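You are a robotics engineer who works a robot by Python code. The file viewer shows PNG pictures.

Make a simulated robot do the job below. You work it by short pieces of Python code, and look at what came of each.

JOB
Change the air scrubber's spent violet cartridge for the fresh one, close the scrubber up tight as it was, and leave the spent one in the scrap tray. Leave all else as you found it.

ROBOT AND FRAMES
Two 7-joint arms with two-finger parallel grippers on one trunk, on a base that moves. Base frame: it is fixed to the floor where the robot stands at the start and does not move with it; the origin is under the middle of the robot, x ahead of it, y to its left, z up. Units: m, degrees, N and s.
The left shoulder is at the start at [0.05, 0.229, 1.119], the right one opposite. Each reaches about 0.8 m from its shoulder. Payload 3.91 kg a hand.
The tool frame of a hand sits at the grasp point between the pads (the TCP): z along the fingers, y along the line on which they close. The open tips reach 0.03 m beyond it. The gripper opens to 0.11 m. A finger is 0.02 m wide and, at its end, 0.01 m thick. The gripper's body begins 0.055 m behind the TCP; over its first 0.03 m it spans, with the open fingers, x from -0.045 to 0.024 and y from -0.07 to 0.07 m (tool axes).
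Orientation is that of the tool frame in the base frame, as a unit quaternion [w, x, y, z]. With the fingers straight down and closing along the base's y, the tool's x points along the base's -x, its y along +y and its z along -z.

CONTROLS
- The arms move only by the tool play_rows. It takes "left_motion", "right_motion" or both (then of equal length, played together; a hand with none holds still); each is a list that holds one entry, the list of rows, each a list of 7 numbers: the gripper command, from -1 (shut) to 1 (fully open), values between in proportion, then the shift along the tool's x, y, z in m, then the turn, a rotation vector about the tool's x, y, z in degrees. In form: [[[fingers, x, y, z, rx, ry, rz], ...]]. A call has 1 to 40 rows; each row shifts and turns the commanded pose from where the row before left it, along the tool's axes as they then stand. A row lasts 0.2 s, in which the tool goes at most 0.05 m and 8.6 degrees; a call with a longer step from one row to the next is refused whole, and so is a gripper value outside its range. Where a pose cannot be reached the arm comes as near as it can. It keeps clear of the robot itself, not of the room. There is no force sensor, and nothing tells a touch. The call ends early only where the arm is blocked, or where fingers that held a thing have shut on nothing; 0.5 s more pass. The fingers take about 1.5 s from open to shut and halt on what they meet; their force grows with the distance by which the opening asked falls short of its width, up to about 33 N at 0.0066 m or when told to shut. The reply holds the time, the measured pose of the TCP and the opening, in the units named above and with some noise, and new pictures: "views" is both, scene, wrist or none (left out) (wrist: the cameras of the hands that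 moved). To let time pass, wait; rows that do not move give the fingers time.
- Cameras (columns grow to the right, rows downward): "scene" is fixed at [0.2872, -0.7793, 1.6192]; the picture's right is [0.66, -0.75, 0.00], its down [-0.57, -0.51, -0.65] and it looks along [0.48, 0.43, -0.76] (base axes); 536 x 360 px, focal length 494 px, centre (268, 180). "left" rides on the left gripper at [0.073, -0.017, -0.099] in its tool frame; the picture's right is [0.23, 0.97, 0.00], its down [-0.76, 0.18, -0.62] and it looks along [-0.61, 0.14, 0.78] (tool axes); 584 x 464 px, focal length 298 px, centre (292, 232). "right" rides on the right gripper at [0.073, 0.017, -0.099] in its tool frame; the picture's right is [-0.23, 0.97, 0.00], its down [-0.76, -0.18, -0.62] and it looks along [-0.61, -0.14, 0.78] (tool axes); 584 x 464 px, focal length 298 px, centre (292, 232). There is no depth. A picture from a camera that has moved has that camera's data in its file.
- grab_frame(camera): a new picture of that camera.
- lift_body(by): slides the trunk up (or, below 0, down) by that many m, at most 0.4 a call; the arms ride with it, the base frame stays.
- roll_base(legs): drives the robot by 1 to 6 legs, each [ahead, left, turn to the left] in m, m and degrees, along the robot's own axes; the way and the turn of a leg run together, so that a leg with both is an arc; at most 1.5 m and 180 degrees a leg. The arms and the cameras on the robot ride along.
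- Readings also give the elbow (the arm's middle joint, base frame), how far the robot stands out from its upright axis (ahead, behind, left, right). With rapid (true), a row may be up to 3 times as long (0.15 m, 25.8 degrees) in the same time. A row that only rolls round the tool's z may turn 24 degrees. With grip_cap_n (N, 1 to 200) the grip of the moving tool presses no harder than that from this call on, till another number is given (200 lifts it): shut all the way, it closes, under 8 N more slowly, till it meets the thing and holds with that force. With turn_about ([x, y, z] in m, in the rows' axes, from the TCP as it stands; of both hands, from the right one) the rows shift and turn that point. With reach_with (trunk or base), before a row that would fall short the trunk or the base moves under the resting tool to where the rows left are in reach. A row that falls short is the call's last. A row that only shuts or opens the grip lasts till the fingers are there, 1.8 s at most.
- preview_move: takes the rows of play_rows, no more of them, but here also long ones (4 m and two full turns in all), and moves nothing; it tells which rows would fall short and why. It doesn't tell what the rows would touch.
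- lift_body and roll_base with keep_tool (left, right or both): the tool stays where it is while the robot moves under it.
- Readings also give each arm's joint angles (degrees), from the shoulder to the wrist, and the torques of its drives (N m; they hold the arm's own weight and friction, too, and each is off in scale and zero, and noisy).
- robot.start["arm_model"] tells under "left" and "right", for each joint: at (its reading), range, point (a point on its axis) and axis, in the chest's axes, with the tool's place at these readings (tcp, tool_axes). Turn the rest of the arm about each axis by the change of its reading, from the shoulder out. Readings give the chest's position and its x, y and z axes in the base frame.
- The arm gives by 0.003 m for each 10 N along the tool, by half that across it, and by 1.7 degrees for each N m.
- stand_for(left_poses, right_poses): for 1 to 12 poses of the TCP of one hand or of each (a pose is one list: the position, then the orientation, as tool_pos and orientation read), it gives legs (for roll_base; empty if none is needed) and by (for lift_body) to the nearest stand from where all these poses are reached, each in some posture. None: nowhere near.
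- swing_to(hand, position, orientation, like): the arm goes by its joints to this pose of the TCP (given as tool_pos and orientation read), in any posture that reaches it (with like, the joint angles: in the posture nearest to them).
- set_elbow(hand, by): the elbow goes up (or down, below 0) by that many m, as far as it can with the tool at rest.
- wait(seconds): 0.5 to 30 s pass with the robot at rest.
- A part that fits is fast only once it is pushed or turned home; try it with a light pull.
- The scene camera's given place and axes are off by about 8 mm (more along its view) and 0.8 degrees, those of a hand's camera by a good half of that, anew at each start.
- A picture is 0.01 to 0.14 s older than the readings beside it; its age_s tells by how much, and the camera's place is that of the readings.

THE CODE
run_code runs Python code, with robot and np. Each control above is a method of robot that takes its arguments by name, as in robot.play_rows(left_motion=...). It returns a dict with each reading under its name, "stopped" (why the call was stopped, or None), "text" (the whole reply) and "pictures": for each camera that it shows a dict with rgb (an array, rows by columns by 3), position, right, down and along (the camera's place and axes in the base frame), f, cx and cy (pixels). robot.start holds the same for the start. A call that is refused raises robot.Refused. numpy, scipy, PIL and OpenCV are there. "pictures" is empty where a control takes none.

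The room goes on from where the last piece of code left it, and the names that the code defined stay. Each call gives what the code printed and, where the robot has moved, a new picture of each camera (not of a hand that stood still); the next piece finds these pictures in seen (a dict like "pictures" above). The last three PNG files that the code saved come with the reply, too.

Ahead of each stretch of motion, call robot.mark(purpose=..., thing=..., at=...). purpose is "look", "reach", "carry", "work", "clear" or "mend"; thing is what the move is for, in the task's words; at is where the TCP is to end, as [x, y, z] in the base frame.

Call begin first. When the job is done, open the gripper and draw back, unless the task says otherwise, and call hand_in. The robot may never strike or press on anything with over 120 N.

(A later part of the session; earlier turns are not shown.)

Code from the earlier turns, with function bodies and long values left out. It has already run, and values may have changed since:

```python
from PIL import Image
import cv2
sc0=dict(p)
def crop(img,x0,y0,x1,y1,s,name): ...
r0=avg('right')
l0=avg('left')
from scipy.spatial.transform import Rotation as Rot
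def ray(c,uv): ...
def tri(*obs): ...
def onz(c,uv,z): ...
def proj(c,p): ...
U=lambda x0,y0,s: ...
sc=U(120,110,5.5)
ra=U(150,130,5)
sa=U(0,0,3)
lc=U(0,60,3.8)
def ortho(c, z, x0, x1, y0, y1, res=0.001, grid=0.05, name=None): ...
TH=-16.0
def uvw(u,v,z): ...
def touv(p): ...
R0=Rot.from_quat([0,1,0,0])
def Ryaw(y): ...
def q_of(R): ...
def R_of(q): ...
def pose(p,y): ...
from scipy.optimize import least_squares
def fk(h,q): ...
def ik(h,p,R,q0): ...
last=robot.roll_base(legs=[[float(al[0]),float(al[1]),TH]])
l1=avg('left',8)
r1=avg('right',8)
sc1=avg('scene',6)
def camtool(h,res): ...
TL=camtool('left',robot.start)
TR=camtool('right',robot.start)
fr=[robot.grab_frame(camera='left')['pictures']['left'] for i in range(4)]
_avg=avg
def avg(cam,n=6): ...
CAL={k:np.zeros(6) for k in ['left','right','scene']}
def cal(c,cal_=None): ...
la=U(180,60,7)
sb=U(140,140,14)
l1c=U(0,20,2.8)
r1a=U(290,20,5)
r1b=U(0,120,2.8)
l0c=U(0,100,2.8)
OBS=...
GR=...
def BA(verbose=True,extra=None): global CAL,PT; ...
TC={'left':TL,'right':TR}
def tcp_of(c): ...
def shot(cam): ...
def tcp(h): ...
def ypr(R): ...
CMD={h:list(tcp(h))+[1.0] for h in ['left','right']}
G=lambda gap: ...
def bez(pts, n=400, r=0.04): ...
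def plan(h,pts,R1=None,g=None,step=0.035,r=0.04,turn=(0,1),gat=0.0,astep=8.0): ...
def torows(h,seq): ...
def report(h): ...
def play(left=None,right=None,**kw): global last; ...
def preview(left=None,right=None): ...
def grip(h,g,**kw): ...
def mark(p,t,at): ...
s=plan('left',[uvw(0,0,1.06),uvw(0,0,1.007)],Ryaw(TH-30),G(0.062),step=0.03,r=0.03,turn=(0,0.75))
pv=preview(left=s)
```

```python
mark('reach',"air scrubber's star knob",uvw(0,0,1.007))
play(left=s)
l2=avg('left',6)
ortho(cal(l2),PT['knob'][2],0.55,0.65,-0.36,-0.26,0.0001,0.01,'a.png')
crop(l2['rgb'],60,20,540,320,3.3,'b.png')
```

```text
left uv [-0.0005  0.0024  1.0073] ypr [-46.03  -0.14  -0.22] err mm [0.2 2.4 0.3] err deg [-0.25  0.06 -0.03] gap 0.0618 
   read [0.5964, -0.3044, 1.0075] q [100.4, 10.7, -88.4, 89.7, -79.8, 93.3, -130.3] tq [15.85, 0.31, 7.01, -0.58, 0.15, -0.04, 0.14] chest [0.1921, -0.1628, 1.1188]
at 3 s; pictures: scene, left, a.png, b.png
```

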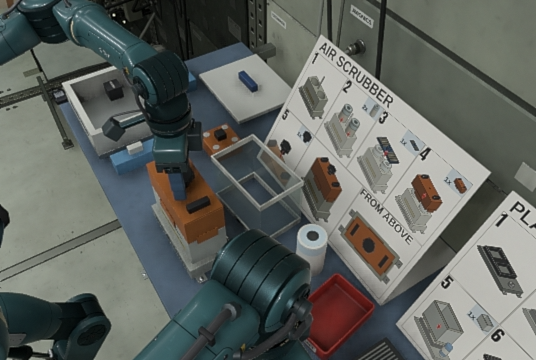

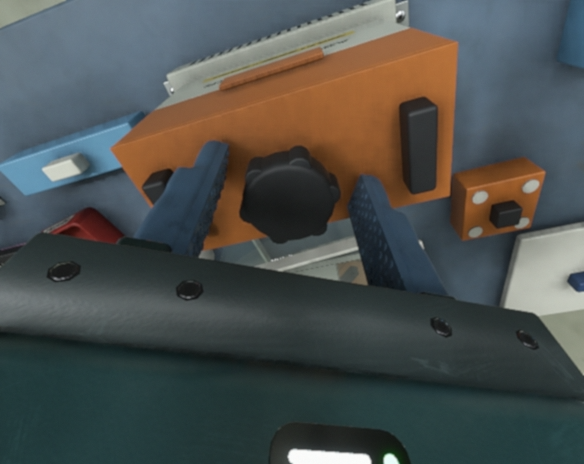

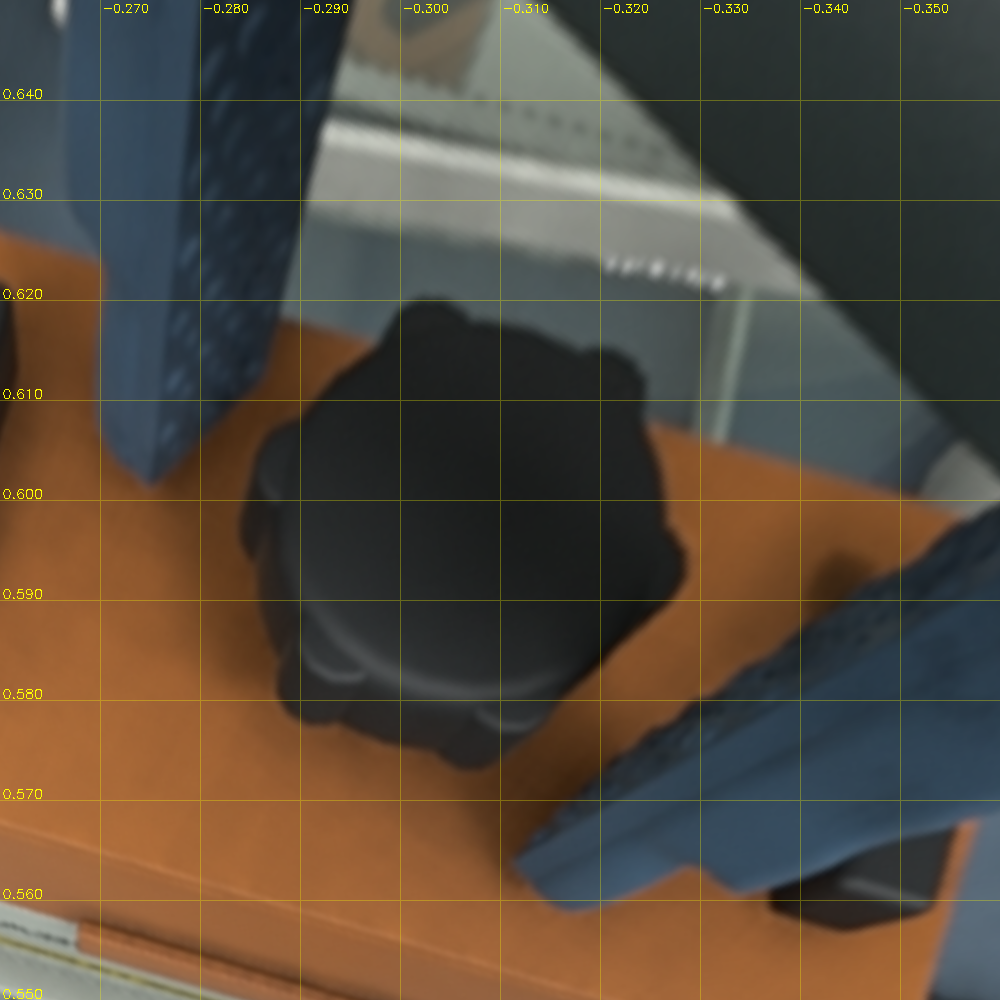

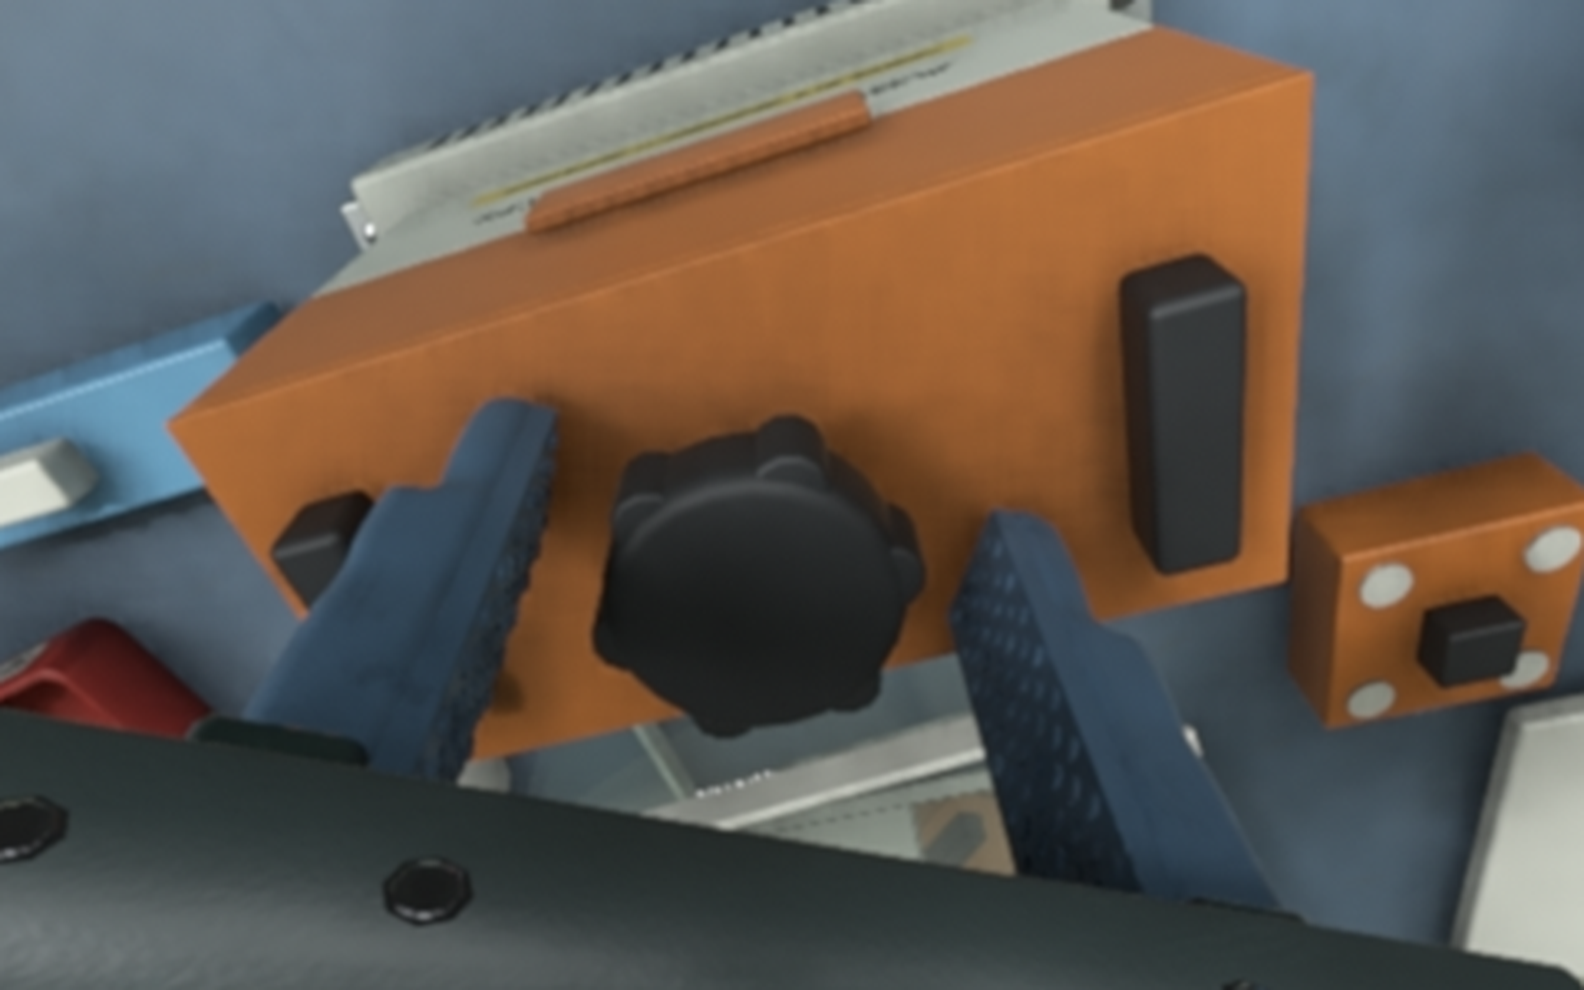

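```python
C=np.array([0.5983,-0.3071])
CMD['left'][0]=tcp('left')[0]
mark('reach',"air scrubber's star knob",uvw(0,0,1.007))
play(left=[(uvw(0,0,1.007),CMD['left'][1],-1)]*2)
l3=avg('left',4)
ortho(cal(l3),PT['knob'][2],0.55,0.65,-0.36,-0.26,0.0001,0.01,'a.png');
try:
    print(robot.preview_move(left_motion=[[[-1,0,0,0,0,0,-24]]*12])['text'])
except Exception as e: print(e)
```

```text
left uv [-0.0007 -0.0007  1.0072] ypr [-45.99  -0.11  -0.11] err mm [-0.9 -0.5  0.2] err deg [-0.15  0.    0.01] gap 0.0393 
   read [0.5975, -0.3068, 1.0077] q [100.4, 10.2, -88.4, 89.1, -79.9, 93.3, -130.4] tq [15.55, -0.49, 6.53, -0.96, 0.13, 0.04, 0.14] chest [0.1921, -0.1629, 1.1188]
every row is in reach
at 4 s; pictures: scene, left, a.png
```

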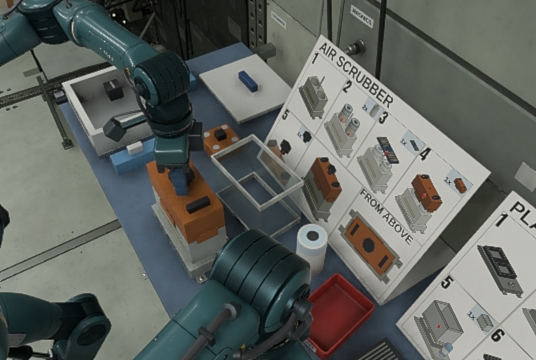

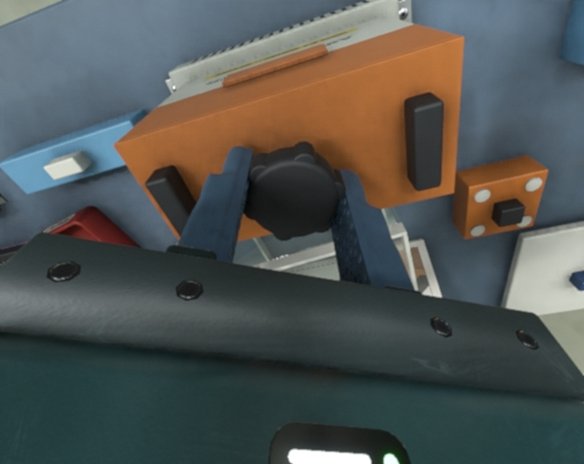

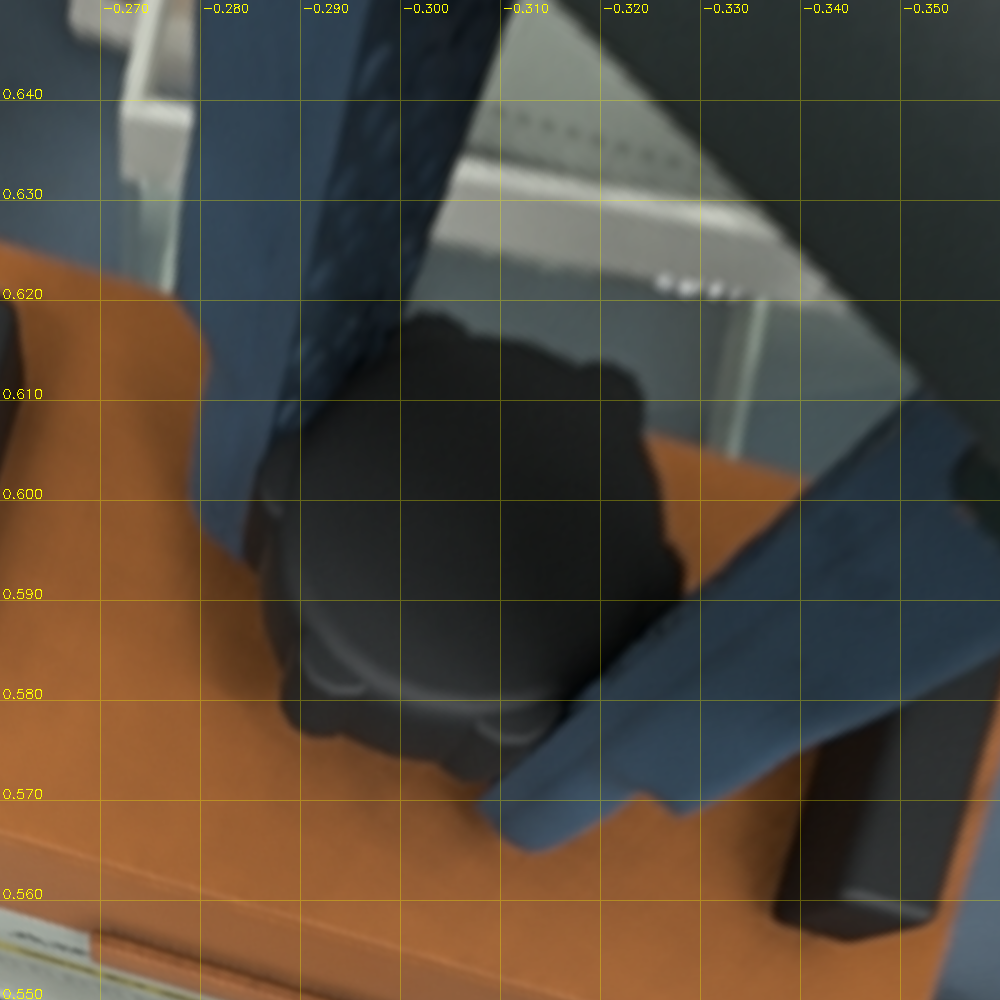

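```python
def roll(h,angs,g=None,dz=0.0):
    p,R,g0=CMD[h];out=[];tot=sum(angs)
    for a in angs:
        R=R*Rot.from_euler('z',-a,degrees=True);p=p+R.apply([0,0,-dz*a/tot]);out.append((p,R,g0 if g is None else g))
    return out
try:
    print(robot.preview_move(left_motion=[[[-1,0,0,-0.0002,0,0,-24]]*3])['text'])
except Exception as e: print(e)
KP0=[CMD['left'][0].copy(),CMD['left'][1]]
mark('work',"air scrubber's star knob",uvw(0,0,1.007))
play(left=roll('left',[6,10,14,18]));TURN=48
l4=avg('left',4)
print(np.abs(l4['rgb'][170:230,260:325].astype(float)-l3['rgb'][170:230,260:325]).mean())
```

```text
every row is in reach
left uv [-0.0007 -0.0003  1.0076] ypr [ 2.27 -0.19 -0.16] err mm [-0.8 -0.1  0.6] err deg [-0.16 -0.2   0.27] gap 0.0393 
   read [0.5971, -0.3057, 1.007] q [103.0, 10.3, -91.4, 89.2, -77.5, 91.0, -82.7] tq [15.45, -1.3, 6.92, -0.33, 0.49, -0.65, 0.15] chest [0.1922, -0.1627, 1.1184]
9.03888888888889
at 6 s; pictures: scene, left
```

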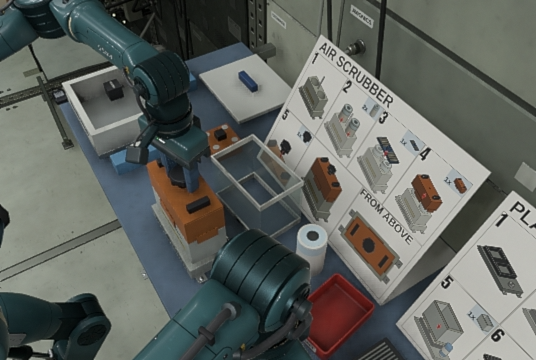

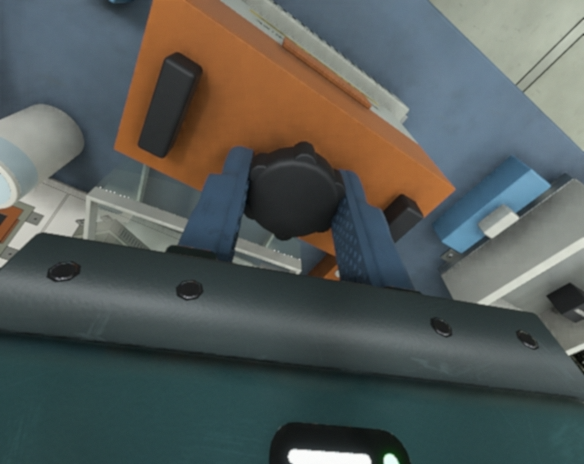

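```python
s=roll('left',[14]+[24]*9+[14],dz=0.0035)
pv=preview(left=s)
if 'every row' in pv['text']:
    mark('work',"air scrubber's star knob",s[-1][0])
    play(left=s);TURN+=244
    l5=avg('left',4)
```

```text
11 rows: every row is in reach
left uv [-0.0017 -0.0013  1.0085] ypr [-113.83   -0.1    -0.13] err mm [-2.  -0.8 -2. ] err deg [-0.04  0.16  0.17] gap 0.0393 
   read [0.5965, -0.3076, 1.0095] q [121.6, 6.0, -114.0, 89.1, -56.5, 73.1, 153.5] tq [16.76, 3.18, 6.11, -3.83, -0.21, 0.27, 0.1] chest [0.1922, -0.1632, 1.119]
at 8 s; pictures: scene, left
```

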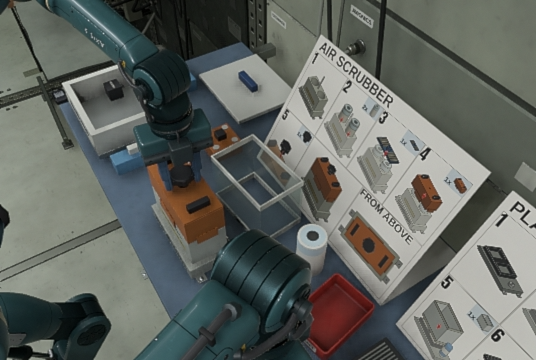

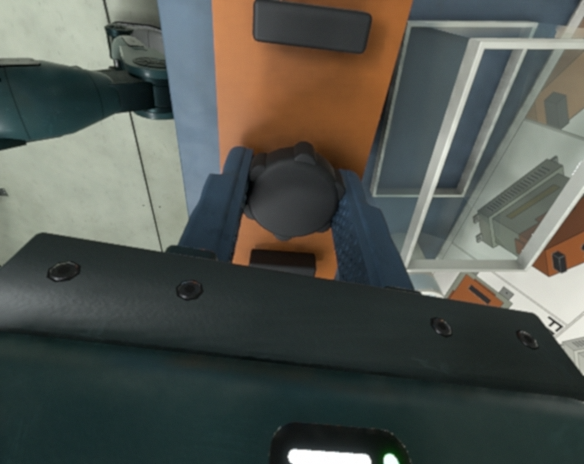

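```python
def orthouv(c,z,u0,u1,v0,v1,res=0.0002,grid=0.01,name=None):
    us=np.arange(u1,u0,-res);vs=np.arange(v1,v0,-res);Uu,V=np.meshgrid(us,vs,indexing='ij');t=np.radians(TH)
    P=np.stack([C[0]+Uu*np.cos(t)-V*np.sin(t),C[1]+Uu*np.sin(t)+V*np.cos(t),np.full_like(V,z)],-1)
    uv=proj(c,P).astype(np.float32)-0.5
    raw=cv2.remap(np.ascontiguousarray(c['rgb']),uv[...,0],uv[...,1],cv2.INTER_CUBIC);im=raw.copy()
    if grid:
        ov=im.copy()
        for x in np.arange(np.ceil(u0/grid)*grid,u1,grid):
            r=int(round((u1-x)/res));cv2.line(ov,(0,r),(im.shape[1],r),(255,255,0),1)
            for a in (im,ov): cv2.putText(a,'%d'%round(x*1000),(2,r-2),0,0.45,(255,255,0),1)
        for y in np.arange(np.ceil(v0/grid)*grid,v1,grid):
            r=int(round((v1-y)/res));cv2.line(ov,(r,0),(r,im.shape[0]),(255,255,0),1)
            for a in (im,ov): cv2.putText(a,'%d'%round(y*1000),(r+2,12),0,0.4,(255,255,0),1)
        im=cv2.addWeighted(im,0.75,ov,0.25,0)
    if name: Image.fromarray(im).save(name)
    return raw,us,vs
def coverw(c,z,v):
    raw,us,vs=orthouv(cal(c),z,-0.05,0.05,v-0.003,v+0.003,0.0001,0)
    o=(raw[...,0].astype(float)-raw[...,2]).mean(1);g=np.gradient(o)
    def pk(g):
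        i=np.argmax(g);w=np.clip(g[max(0,i-12):i+13],0,None);return (us[max(0,i-12):i+13]*w).sum()/w.sum()
    a=pk(g*(us>0.028));b=pk(-g*(us<-0.028));return a,b,a-b
for n,c,v in [('l1',l1,0.04),('l2',l2,0.06),('l3',l3,0.06),('l4',l4,-0.06),('l5',l5,0.04),('l5',l5,0.055)]:
    a,b,w=coverw(c,0.9706,v);hh=cal(c)['position'][2]-0.9706
    print(n,round(a,4),round(b,4),round(w,4),'tcp z',round(tcp_of(c)[0][2]+hh*(0.072/w-1),4))
```

```text
l1 0.0362 -0.0356 0.0718 tcp z 1.13
l2 0.0367 -0.0446 0.0813 tcp z 0.9919
l3 0.0355 -0.0454 0.0808 tcp z 0.9925
l4 0.0349 -0.0432 0.0781 tcp z 0.9971
l5 0.0346 -0.0376 0.0722 tcp z 1.0081
l5 0.0345 -0.0376 0.0721 tcp z 1.0083
at 8 s; pictures: none, as the robot has not moved
```

```python
def hold(h,g): return [(CMD[h][0],CMD[h][1],g)]
A300=[18]+[24]*11+[18]
mark('reach',"air scrubber's star knob",uvw(0,0,1.009))
play(left=hold('left',G(0.058))+roll('left',[-a for a in A300],g=G(0.058),dz=-0.0015))
l6=avg('left',4)
ortho(cal(l6),1.001,0.55,0.65,-0.36,-0.26,0.0001,0.01,'a.png');
```

```text
left uv [-0.0011 -0.0005  1.0099] ypr [-54.13  -0.27  -0.12] err mm [-1.1 -0.2  0.9] err deg [-0.29 -0.06 -0.13] gap 0.0582 
   read [0.5967, -0.3073, 1.0102] q [100.2, 10.2, -87.5, 89.1, -80.1, 94.1, -138.4] tq [14.9, 0.19, 6.86, -0.76, 0.24, -0.1, 0.06] chest [0.1934, -0.1635, 1.1182]
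at 12 s; pictures: scene, left, a.png
```

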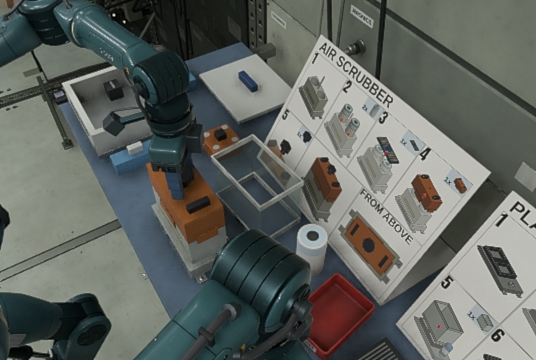

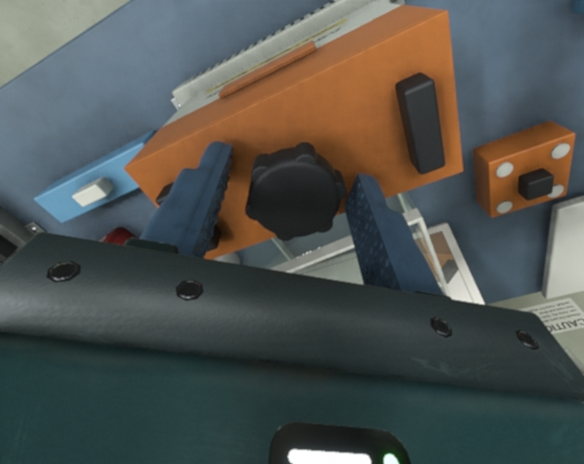

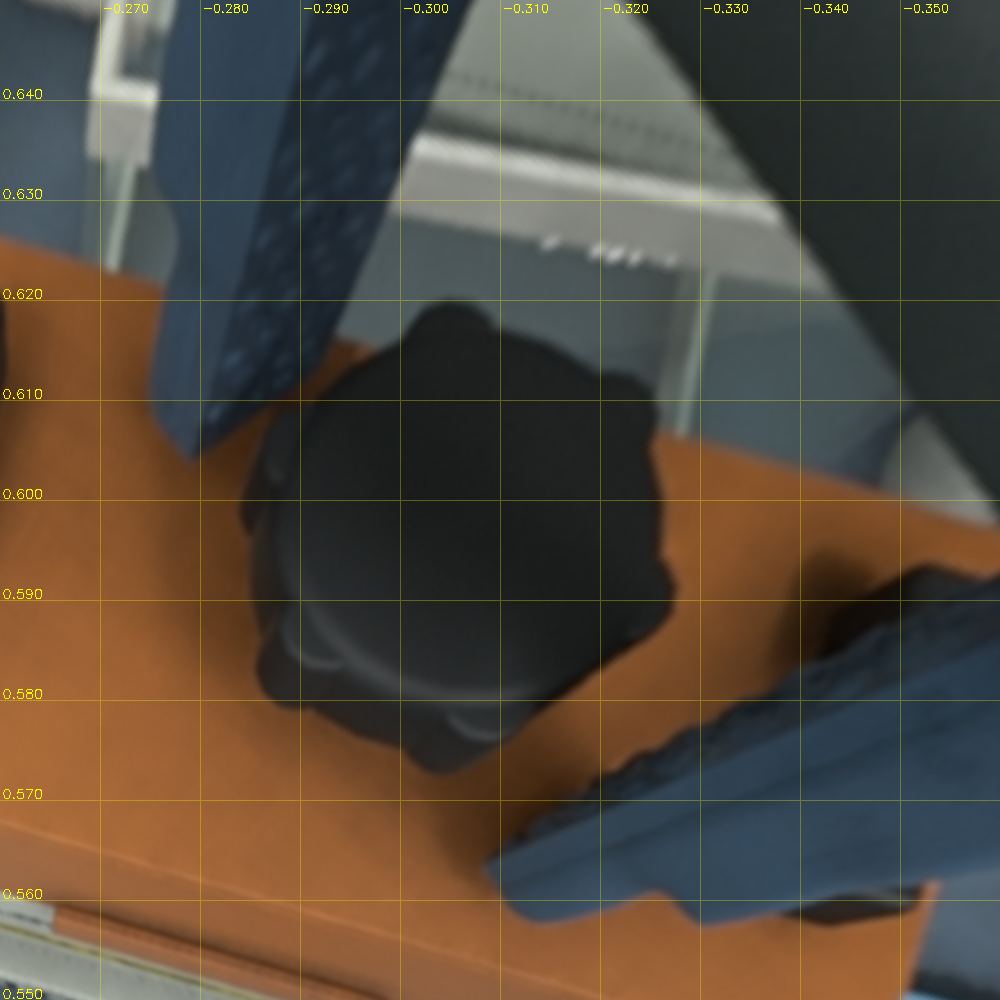

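```python
mark('work',"air scrubber's star knob",uvw(0,0,1.013))
p=CMD['left'][0]+[0.0006,0.0008,0]
sv=list(CMD['left']);CMD['left']=[p,sv[1],-1]
s=hold('left',-1)*2+roll('left',A300,dz=0.004);CMD['left']=sv
KP1=[p.copy(),sv[1]]
play(left=s);TURN+=300
l7=avg('left',4)
for v in (0.04,0.055):
    c=l7;a,b,w=coverw(c,0.9706,v);hh=cal(c)['position'][2]-0.9706
    print(round(a,4),round(b,4),round(w,4),'tcp z',round(tcp_of(c)[0][2]+hh*(0.072/w-1),4))
```

```text
left uv [-0.0016  0.0002  1.0115] ypr [-113.85   -0.08   -0.17] err mm [-2.1 -0.1 -1.5] err deg [-0.    0.19  0.15] gap 0.0392 
   read [0.5966, -0.3062, 1.0108] q [122.0, 6.0, -114.1, 89.0, -56.0, 73.3, 153.2] tq [17.33, 3.68, 6.27, -4.16, -0.37, 0.33, 0.14] chest [0.1932, -0.1625, 1.1189]
0.035 -0.0377 0.0727 tcp z 1.0101
0.0349 -0.0376 0.0726 tcp z 1.0104
at 15 s; pictures: scene, left
```

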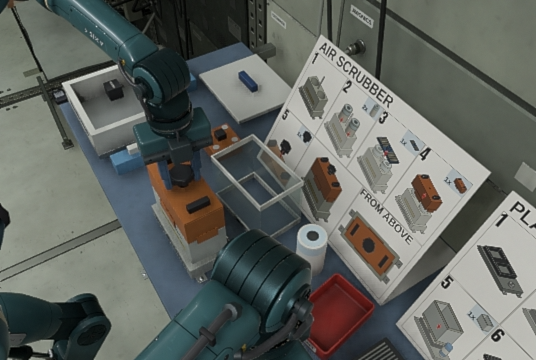

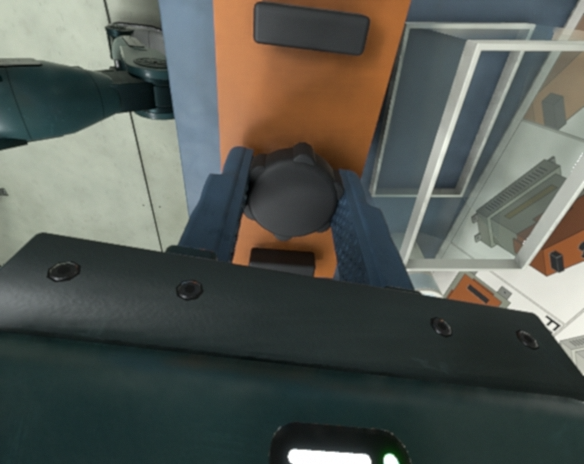

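```python
def stroke(dzb,dzf):
    global TURN,KPn
    mark('reach',"air scrubber's star knob",CMD['left'][0]+[0,0,dzb])
    play(left=hold('left',G(0.058))+roll('left',[-a for a in A300],g=G(0.058),dz=dzb))
    c0=avg('left',3)
    KPn=[CMD['left'][0].copy(),CMD['left'][1]]
    m=lambda c:(c['rgb'][135:245,245:345].astype(float).max(2)<70)
    d=(m(c0)^m(l6)).mean();print('knob outline differs',d)
    if d>0.12: return c0,None
    mark('work',"air scrubber's star knob",CMD['left'][0]+[0,0,dzf])
    play(left=hold('left',-1)+roll('left',A300,g=-1,dz=dzf));TURN+=300
    c=avg('left',4)
    for v in (0.04,0.055):
        a,b,w=coverw(c,0.9706,v);hh=cal(c)['position'][2]-0.9706
        print(round(a,4),round(b,4),round(w,4),'tcp z',round(tcp_of(c)[0][2]+hh*(0.072/w-1),4))
    return c0,c
l8,l9=stroke(-0.002,0.0055)
print(TURN,CMD['left'][0])
```

```text
left uv [-0.0003  0.0008  1.0099] ypr [-54.09  -0.19   0.03] err mm [-0.7  0.  -1.1] err deg [-0.13 -0.14 -0.09] gap 0.0584 
   read [0.5976, -0.306, 1.0111] q [99.7, 10.2, -86.8, 88.9, -80.7, 94.9, -138.5] tq [14.97, -0.22, 6.83, -1.07, 0.22, -0.14, 0.08] chest [0.1936, -0.162, 1.1188]
knob outline differs 0.08363636363636363
left uv [-0.0005  0.0004  1.0102] ypr [-113.9    -0.09   -0.06] err mm [-1.  -0.3 -6.3] err deg [-0.05  0.09  0.1 ] gap 0.0391 
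   read [0.5975, -0.307, 1.0118] q [121.8, 6.2, -113.4, 88.9, -56.4, 74.0, 153.3] tq [18.79, 3.64, 6.94, -5.21, -0.51, 0.22, 0.15] chest [0.1939, -0.1626, 1.1175]
0.0353 -0.036 0.0713 tcp z 1.0115
0.0353 -0.036 0.0713 tcp z 1.0116
892 [ 0.5989 -0.3063  1.0165]
at 22 s; pictures: scene
```

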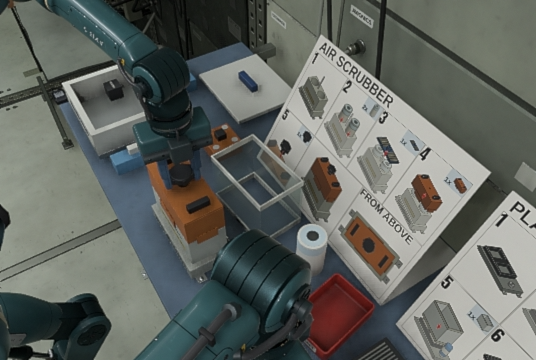

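```python
def tile(cs,box,s,name,cols=3):
    ims=[np.array(Image.fromarray(c['rgb']).crop(box).resize((int((box[2]-box[0])*s),int((box[3]-box[1])*s)),Image.LANCZOS)) for c in cs]
    while len(ims)%cols: ims.append(ims[0]*0)
    Image.fromarray(np.vstack([np.hstack(ims[i:i+cols]) for i in range(0,len(ims),cols)])).save(name)
tile([l3,l6,l8,l5,l7,l9],(230,125,360,255),4,'a.png')
sc2=avg('scene',6)
tile([sc0,sc2],(145,140,225,230),9,'b.png',2)
def shift(a,b,box):
    A=cv2.cvtColor(a['rgb'],cv2.COLOR_RGB2GRAY).astype(np.float32);B=cv2.cvtColor(b['rgb'],cv2.COLOR_RGB2GRAY).astype(np.float32)
    W=np.array([[1,0,box[0]],[0,1,box[1]]],np.float32)
    cc,W=cv2.findTransformECC(A[box[1]:box[3],box[0]:box[2]],B,W,cv2.MOTION_TRANSLATION,(3,200,1e-6),None,3)
    return (W[:,2]-box[:2]).round(2)
for a,b in [(l5,l7),(l7,l9)]:
    print('handle top',shift(a,b,(245,5,380,60)),'handle far',shift(a,b,(255,243,325,262)),'knob near',shift(a,b,(262,132,325,165)),'knob far',shift(a,b,(265,222,325,243)))
print('knob',shift(l6,l8,(262,132,325,165)),'handle',shift(l6,l8,(385,65,455,180)))
```

```text
handle top [-0.05  2.16] handle far [-0.35 -1.27] knob near [-1.02  0.85] knob far [-0.48 -0.4 ]
handle top [-0.05 -0.13] handle far [-0.29 -1.4 ] knob near [-0.14  0.08] knob far [ 0.15 -0.45]
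knob [-3.94 -2.69] handle [-4.45 -3.31]
at 22 s; pictures: a.png, b.png
```

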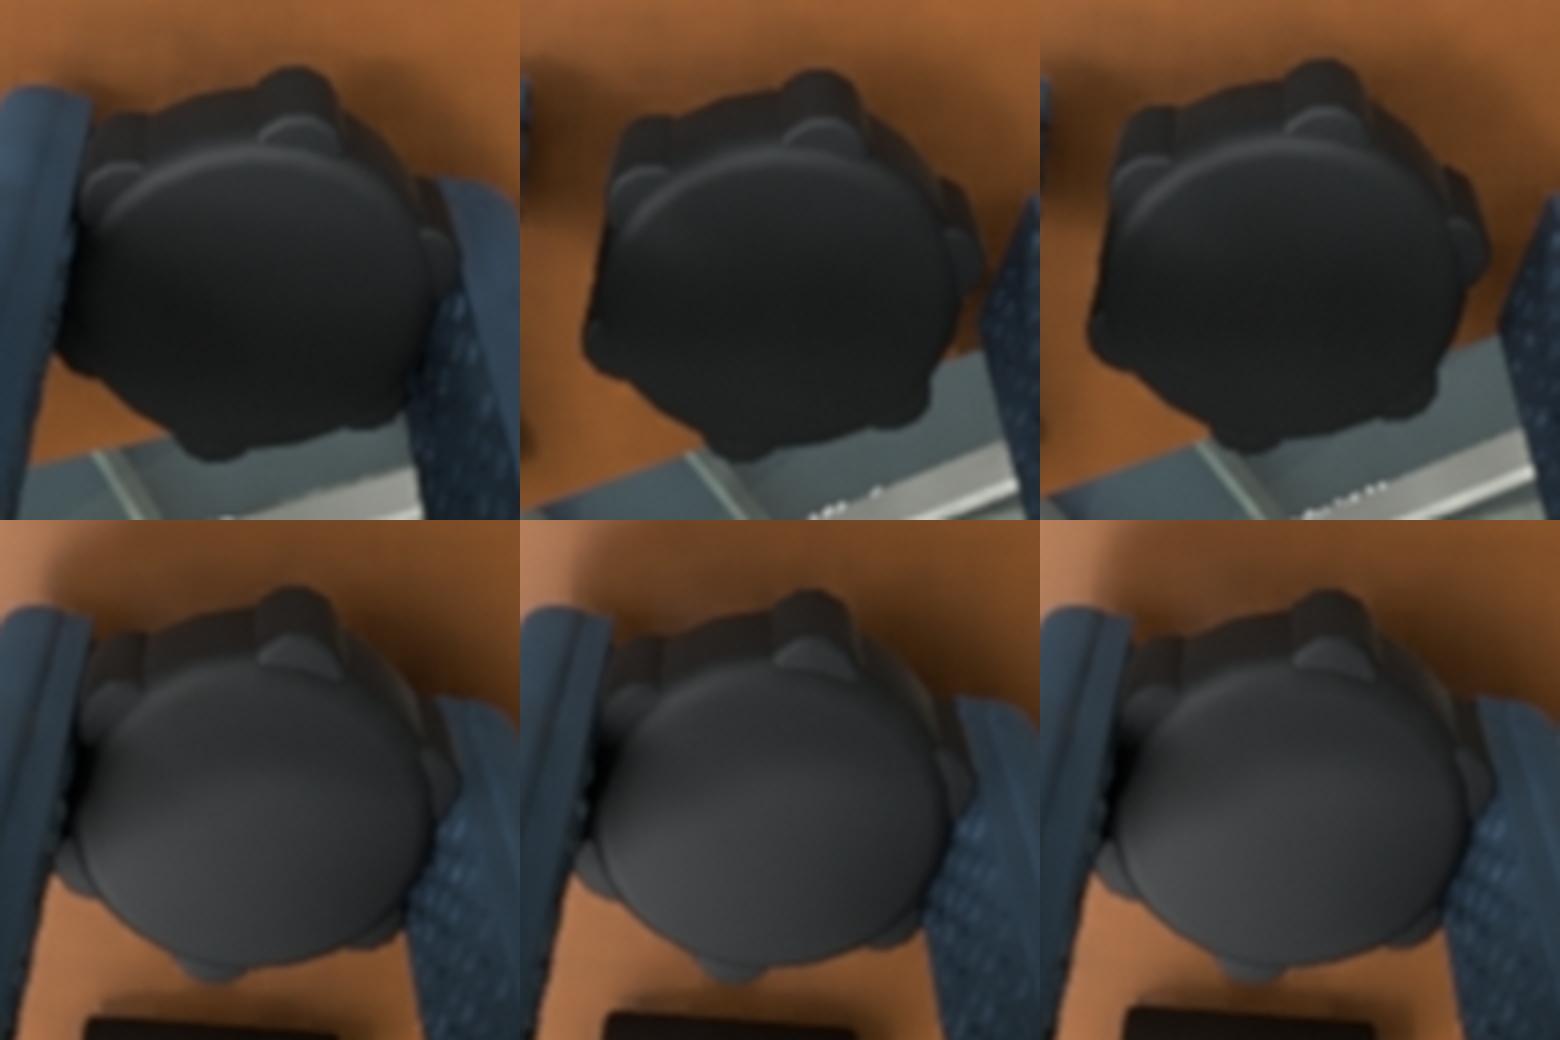

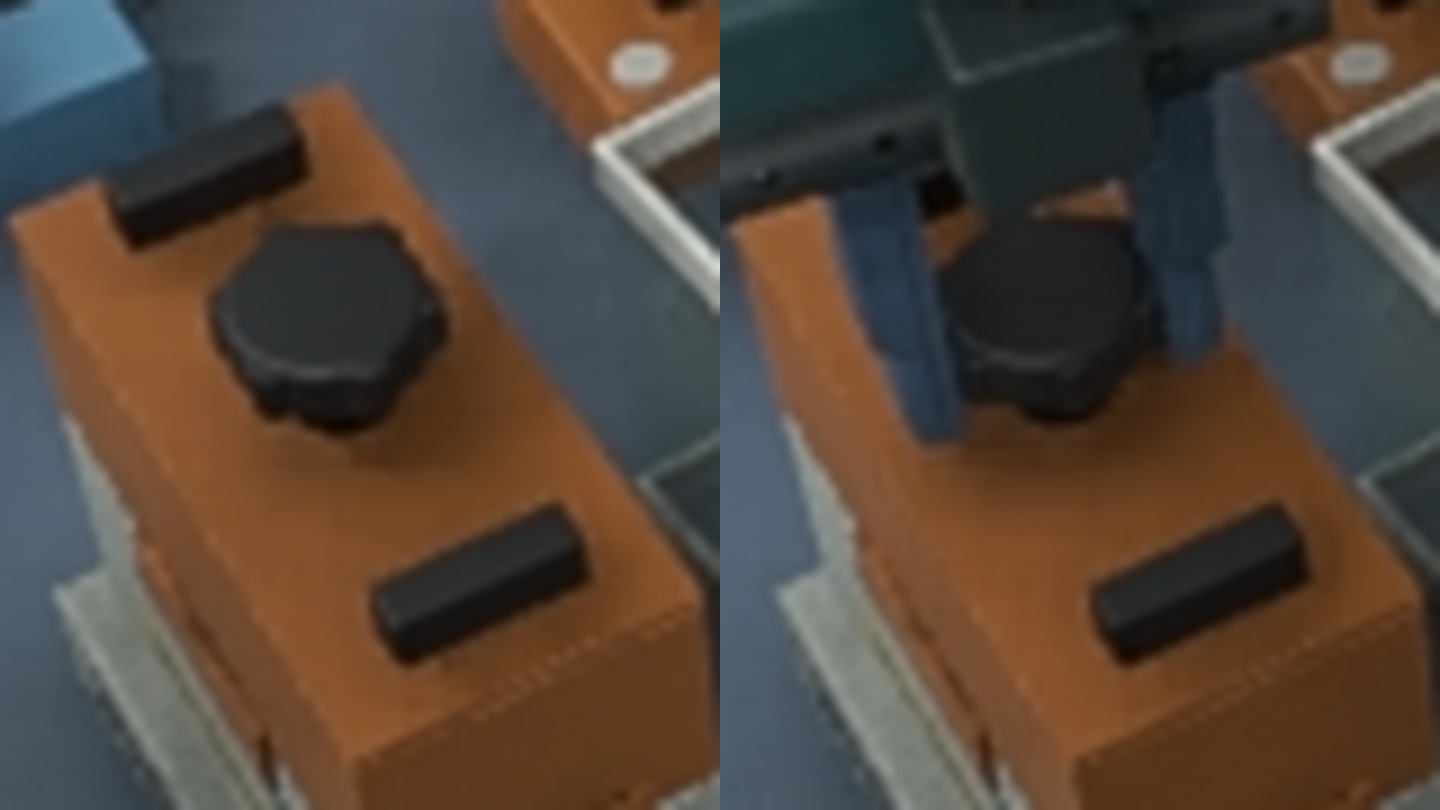

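```python
zk=lambda: 1.0073+TURN*0.0015/360
l10,l11=stroke(zk()-CMD['left'][0][2],0.0048)
print(TURN,CMD['left'][0],zk())
```

```text
left uv [-0.      0.0007  1.0115] ypr [-54.07  -0.44   0.02] err mm [-0.4 -0.1  0.5] err deg [-0.35 -0.27 -0.07] gap 0.0584 
   read [0.5982, -0.3066, 1.0111] q [99.3, 10.4, -86.6, 89.3, -81.1, 94.8, -138.4] tq [15.0, 0.29, 6.5, -0.79, 0.07, -0.11, 0.07] chest [0.193, -0.1627, 1.1206]
knob outline differs 0.06718181818181818
left uv [-0.002   0.0012  1.0112] ypr [-113.99   -0.04   -0.24] err mm [-2.2  0.9 -4.6] err deg [0.06 0.24 0.01] gap 0.0393 
   read [0.5963, -0.307, 1.0106] q [120.5, 6.6, -112.2, 88.9, -58.0, 74.8, 154.1] tq [19.27, 3.49, 7.64, -5.65, -0.57, 0.17, 0.16] chest [0.1934, -0.1629, 1.1203]
0.0344 -0.0379 0.0723 tcp z 1.0106
0.0344 -0.0378 0.0722 tcp z 1.0108
1192 [ 0.5989 -0.3063  1.0158] 1.0122666666666666
at 30 s; pictures: scene
```

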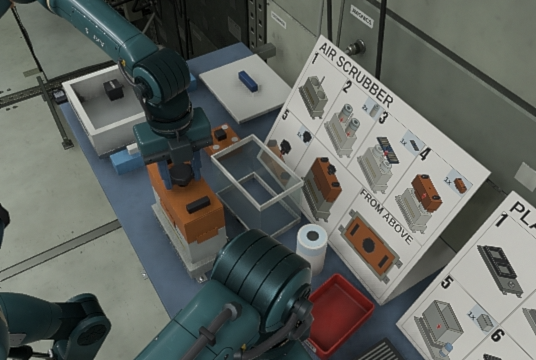

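```python
tile([l6,l8,l10,l7,l9,l11],(230,125,360,255),4,'a.png')
sc3=avg('scene',10)
tile([sc0,sc2,sc3],(160,155,205,205),12,'b.png',3)
for a,b in [(l7,l9),(l9,l11),(l7,l11)]:
    print('handle top',shift(a,b,(245,5,380,60)),'handle far',shift(a,b,(255,243,325,262)),'knob near',shift(a,b,(262,132,325,165)),'knob far',shift(a,b,(265,222,325,243)))
for a,b in [(l6,l8),(l8,l10)]:
    print('knob',shift(a,b,(262,132,325,165)),'handle',shift(a,b,(385,65,455,180)))
def jac(h,q):
    p,R,pts=fk(h,q);J=[]
    for i in range(7):
        q2=np.array(q,float);q2[i]+=0.01;p2,R2,pts2=fk(h,q2);d=np.radians(0.01)
        J.append(np.r_[(p2-p)/d,Rot.from_matrix(R2@R.T).as_rotvec()/d,(pts2[3,2]-pts[3,2])/d,(pts2[5,2]-pts[5,2])/d])
    return np.array(J)
FREE=[([107.5,8.0,-71.5,94.1,-70.2,108.7,-87.7],[13.79,0.44,6.19,-1.42,0.15,-0.07,0.09]),([100.4,10.7,-88.4,89.7,-79.8,93.3,-130.3],[15.85,0.31,7.01,-0.58,0.15,-0.04,0.14]),([100.2,10.2,-87.5,89.1,-80.1,94.1,-138.4],[14.9,0.19,6.86,-0.76,0.24,-0.1,0.06]),([99.7,10.2,-86.8,88.9,-80.7,94.9,-138.5],[14.97,-0.22,6.83,-1.07,0.22,-0.14,0.08]),([99.3,10.4,-86.6,89.3,-81.1,94.8,-138.4],[15.0,0.29,6.5,-0.79,0.07,-0.11,0.07])]
A=np.vstack([jac('left',q)[:,6:] for q,t in FREE]);b=np.concatenate([t for q,t in FREE])
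mg=np.linalg.lstsq(A,b,rcond=None)[0];res=(b-A@mg).reshape(-1,7);off=res.mean(0);print(mg,res)
def wrench(q,t,h='left'):
    J=jac(h,q);r=np.array(t)-J[:,6:]@mg-(off if h=='left' else 0);w=np.array([1,1,1.5,1.5,5,5,5])
    return np.linalg.lstsq(J[:,:6]*w[:,None],r*w,rcond=None)[0].round(2)
for q,t in [([100.4,10.2,-88.4,89.1,-79.9,93.3,-130.4],[15.55,-0.49,6.53,-0.96,0.13,0.04,0.14]),([103.0,10.3,-91.4,89.2,-77.5,91.0,-82.7],[15.45,-1.3,6.92,-0.33,0.49,-0.65,0.15]),([121.6,6.0,-114.0,89.1,-56.5,73.1,153.5],[16.76,3.18,6.11,-3.83,-0.21,0.27,0.1]),([122.0,6.0,-114.1,89.0,-56.0,73.3,153.2],[17.33,3.68,6.27,-4.16,-0.37,0.33,0.14]),([121.8,6.2,-113.4,88.9,-56.4,74.0,153.3],[18.79,3.64,6.94,-5.21,-0.51,0.22,0.15]),(last['left_joint angles'],last['left_joint torques'])]:
    print(wrench(q,t))
```

```text
handle top [-0.05 -0.13] handle far [-0.29 -1.4 ] knob near [-0.14  0.08] knob far [ 0.15 -0.45]
handle top [ 0.2  -0.53] handle far [0.33 0.67] knob near [0.42 1.2 ] knob far [1.36 1.77]
handle top [ 0.12 -0.65] handle far [-0.29 -0.69] knob near [0.31 1.3 ] knob far [1.48 1.36]
knob [-3.94 -2.69] handle [-4.45 -3.31]
knob [-0.26  3.18] handle [0.21 1.91]
[26.1457 19.4237] [[ 0.2719 -0.8757  0.1758  0.3292  0.1502 -0.07    0.09  ]
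 [ 0.5984 -0.3962  0.3964  0.4274  0.1502 -0.04    0.14  ]
 [-0.3667 -0.5233  0.2535  0.2185  0.2402 -0.1     0.06  ]
 [-0.3276 -0.8971  0.221  -0.1478  0.2202 -0.14    0.08  ]
 [-0.289  -0.3521 -0.1183  0.0949  0.0702 -0.11    0.07  ]]
[ 0.97 -2.33  0.3   0.59  0.17  0.05]
[-2.39 -2.95 -0.74 -0.02 -0.26  0.07]
[-0.34  2.93  5.25 -0.07 -0.33  0.02]
[-0.44  3.77  6.61 -0.12 -0.5   0.06]
[ 1.99  1.42  9.67  0.28 -0.23  0.07]
[ 3.69 -0.43 11.22  0.59  0.02  0.08]
at 30 s; pictures: a.png, b.png
```

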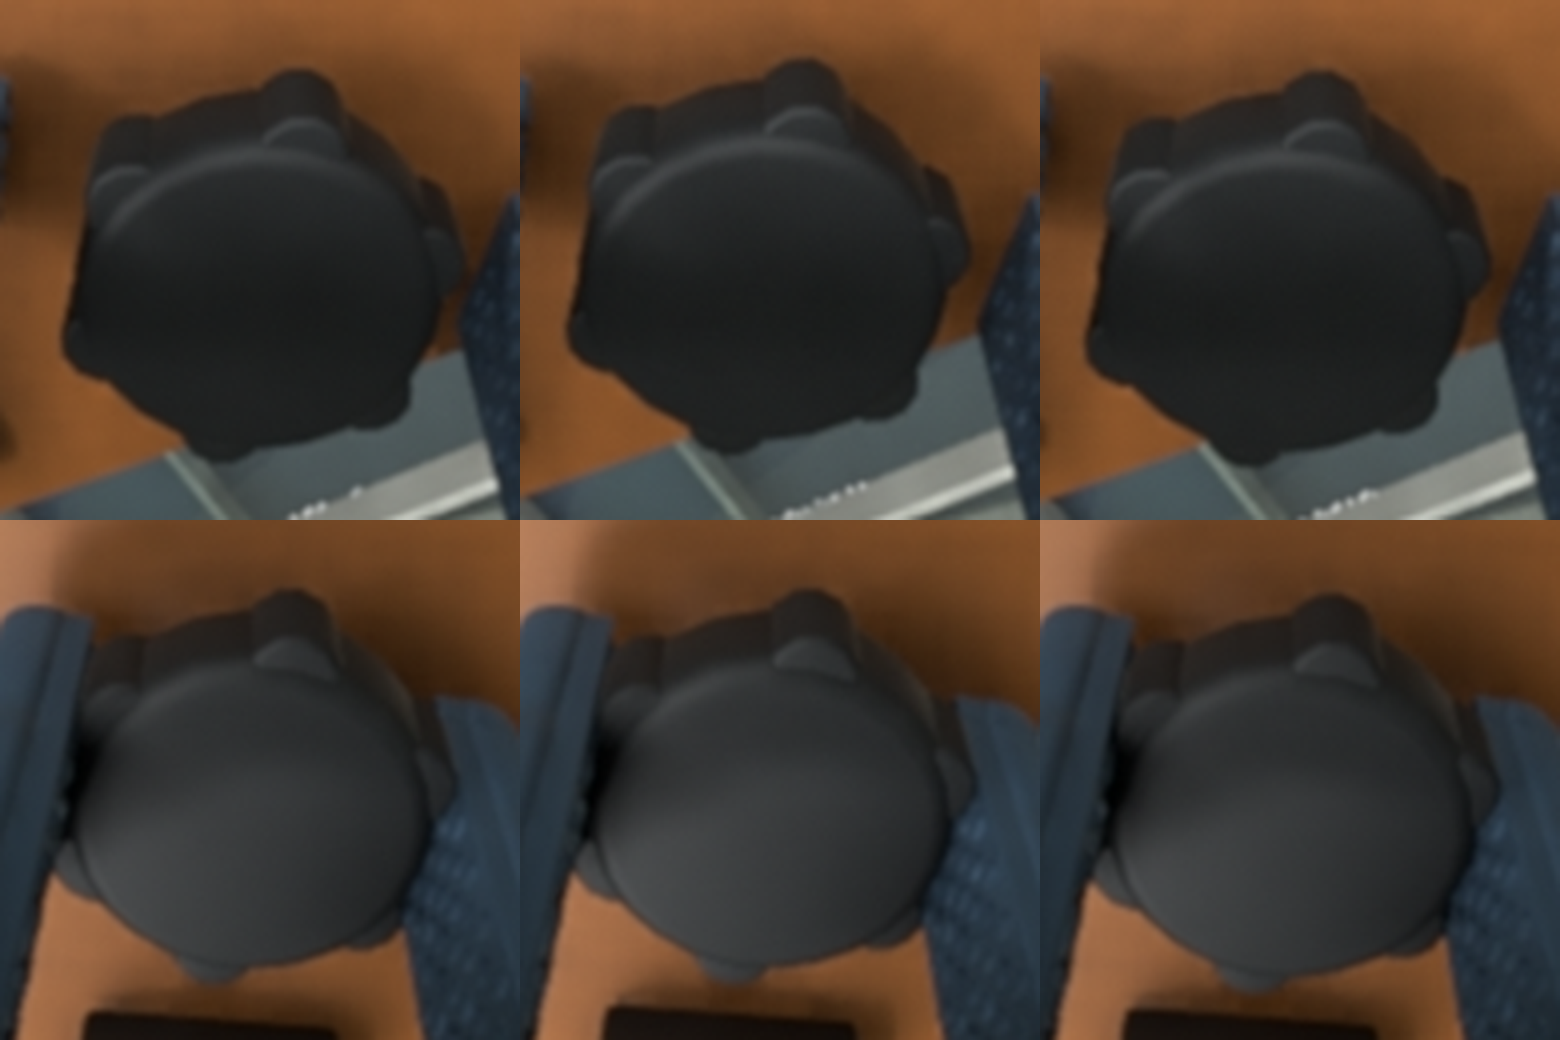

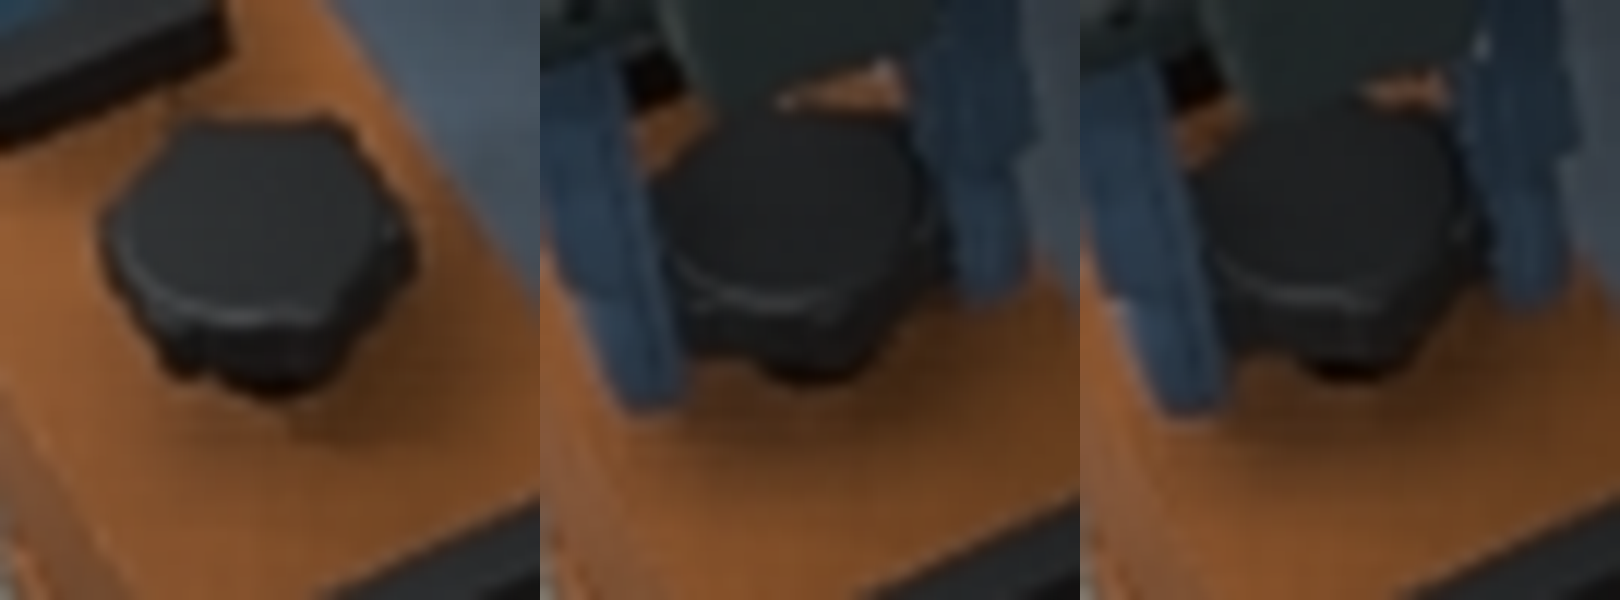

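```python
from scipy.ndimage import map_coordinates
def samp(F,c,P):
    uv=proj(c,P)-0.5;return map_coordinates(F,[uv[...,1],uv[...,0]],order=1,mode='nearest')
def edge_px(F,c,P,N,w=0.003,sign=-1,thr=8):
    t=np.linspace(-w,w,61);Q=P[:,None,:]+t[None,:,None]*N[:,None,:];v=samp(F,c,Q);g=np.gradient(v,axis=1)*sign
    out=[];ok=[]
    for k in range(len(P)):
        i=np.argmax(g[k]);ww=np.clip(g[k]-0.4*g[k,i],0,None)*(np.abs(np.arange(61)-i)<10)
        tt=(t*ww).sum()/(ww.sum()+1e-9);out.append(proj(c,P[k]+tt*N[k]));ok.append(g[k,max(0,i-6):i+7].sum()>thr and 3<i<57)
    return np.array(out),np.array(ok)
def relpose(ref,c,boxes):
    # track patches with known heights, fit the camera's 6 dof
    cr=cal(ref);P=[];Q=[]
    for b,z in boxes:
        try: d=shift(ref,c,b)
        except Exception as e: continue
        m=np.array([(b[0]+b[2])/2,(b[1]+b[3])/2]);P.append(onz(cr,m,z));Q.append(m+d)
    P=np.array(P);Q=np.array(Q)
    def mk(x):
        d=dict(cr);d['position']=cr['position']+x[:3];R=Rot.from_rotvec(x[3:])
        for k in ['right','down','along']: d[k]=R.apply(cr[k])
        return d
    s=least_squares(lambda x:np.r_[(proj(mk(x),P)-Q).ravel(),x[3:]*20],np.zeros(6),x_scale=0.001,loss='soft_l1',f_scale=0.2)
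    return mk(s.x),s
B=lambda x,y,r=12:(x-r,y-r,x+r,y+r)
bx=[(B(447,14),0.9706),(B(462,173),0.9706),(B(127,164),0.9706),(B(413,82,22),0.98),(B(428,165,20),0.982),(B(504,170),0.855),(B(557,153),0.855),(B(92,192,22),0.865),(B(38,205,18),0.85),(B(176,103),0.83)]
for n,c in [('l6',l6),('l8',l8),('l10',l10)]:
    cc,s=relpose(l6,c,bx);out=[]
    for b in [B(305,146),B(286,238),B(322,229),B(251,215,10),B(260,158)]:
        m=np.array([(b[0]+b[2])/2,(b[1]+b[3])/2]);d=shift(l6,c,b);p0=onz(cal(l6),m,0.998);p1=onz(cc,m+d,0.998)
        e=(p0-cc['position']);hdir=e[:2]/np.linalg.norm(e[:2]);out.append(((p1-p0)[:2]@hdir*abs(e[2])/np.linalg.norm(e[:2])*1000,np.cross(hdir,(p1-p0)[:2])*1000))
    print(n,(s.x[:3]*1000).round(2),np.abs(s.fun).mean().round(2),np.array(out).T.round(2))
bx=[(B(259,38),0.982),(B(362,48),0.982),(B(256,254,8),0.975),(B(311,256,8),0.975),(B(477,42),0.943),(B(412,24,9),0.825),(B(376,192,8),0.825),(B(462,194,10),0.825),(B(520,195,35),0.87),(B(130,100,25),0.7)]
for n,c in [('l5',l5),('l7',l7),('l9',l9),('l11',l11)]:
    cc,s=relpose(l5,c,bx[:-1]);out=[]
    for b in [B(304,146),B(285,236,9),B(263,156,9)]:
        m=np.array([(b[0]+b[2])/2,(b[1]+b[3])/2]);d=shift(l5,c,b);p0=onz(cal(l5),m,0.998);p1=onz(cc,m+d,0.998)
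        e=(p0-cc['position']);hdir=e[:2]/np.linalg.norm(e[:2]);out.append(((p1-p0)[:2]@hdir*abs(e[2])/np.linalg.norm(e[:2])*1000,np.cross(hdir,(p1-p0)[:2])*1000))
    print(n,(s.x[:3]*1000).round(2),np.abs(s.fun).mean().round(2),np.array(out).T.round(2))
```

```text
l6 [-0.04 -0.02  0.04] 0.02 [[-0.04 -0.01  0.03  0.01 -0.01]
 [-0.04  0.   -0.12 -0.02 -0.06]]
l8 [1.26 0.47 1.39] 0.13 [[ 0.84  0.89  0.94  1.01  1.03]
 [-0.1   0.24 -0.14 -0.15 -0.06]]
l10 [0.93 1.45 0.79] 0.09 [[ 1.71  1.76  1.97  2.23  1.64]
 [-0.09  1.06 -0.06 -0.14 -0.  ]]
l5 [0.01 0.01 0.04] 0.01 [[ 0.   -0.03 -0.11]
 [-0.    0.05  0.01]]
l7 [0.18 0.67 2.19] 0.12 [[ 0.98  0.53  1.15]
 [-0.27  0.31 -0.18]]
l9 [0.06 0.9  3.42] 0.23 [[ 2.04  0.69  2.64]
 [-0.29  1.21 -0.17]]
l11 [-0.    0.58  2.61] 0.16 [[ 2.92 -0.57  3.36]
 [-0.23  9.22 -0.29]]
at 30 s; pictures: none, as the robot has not moved
```

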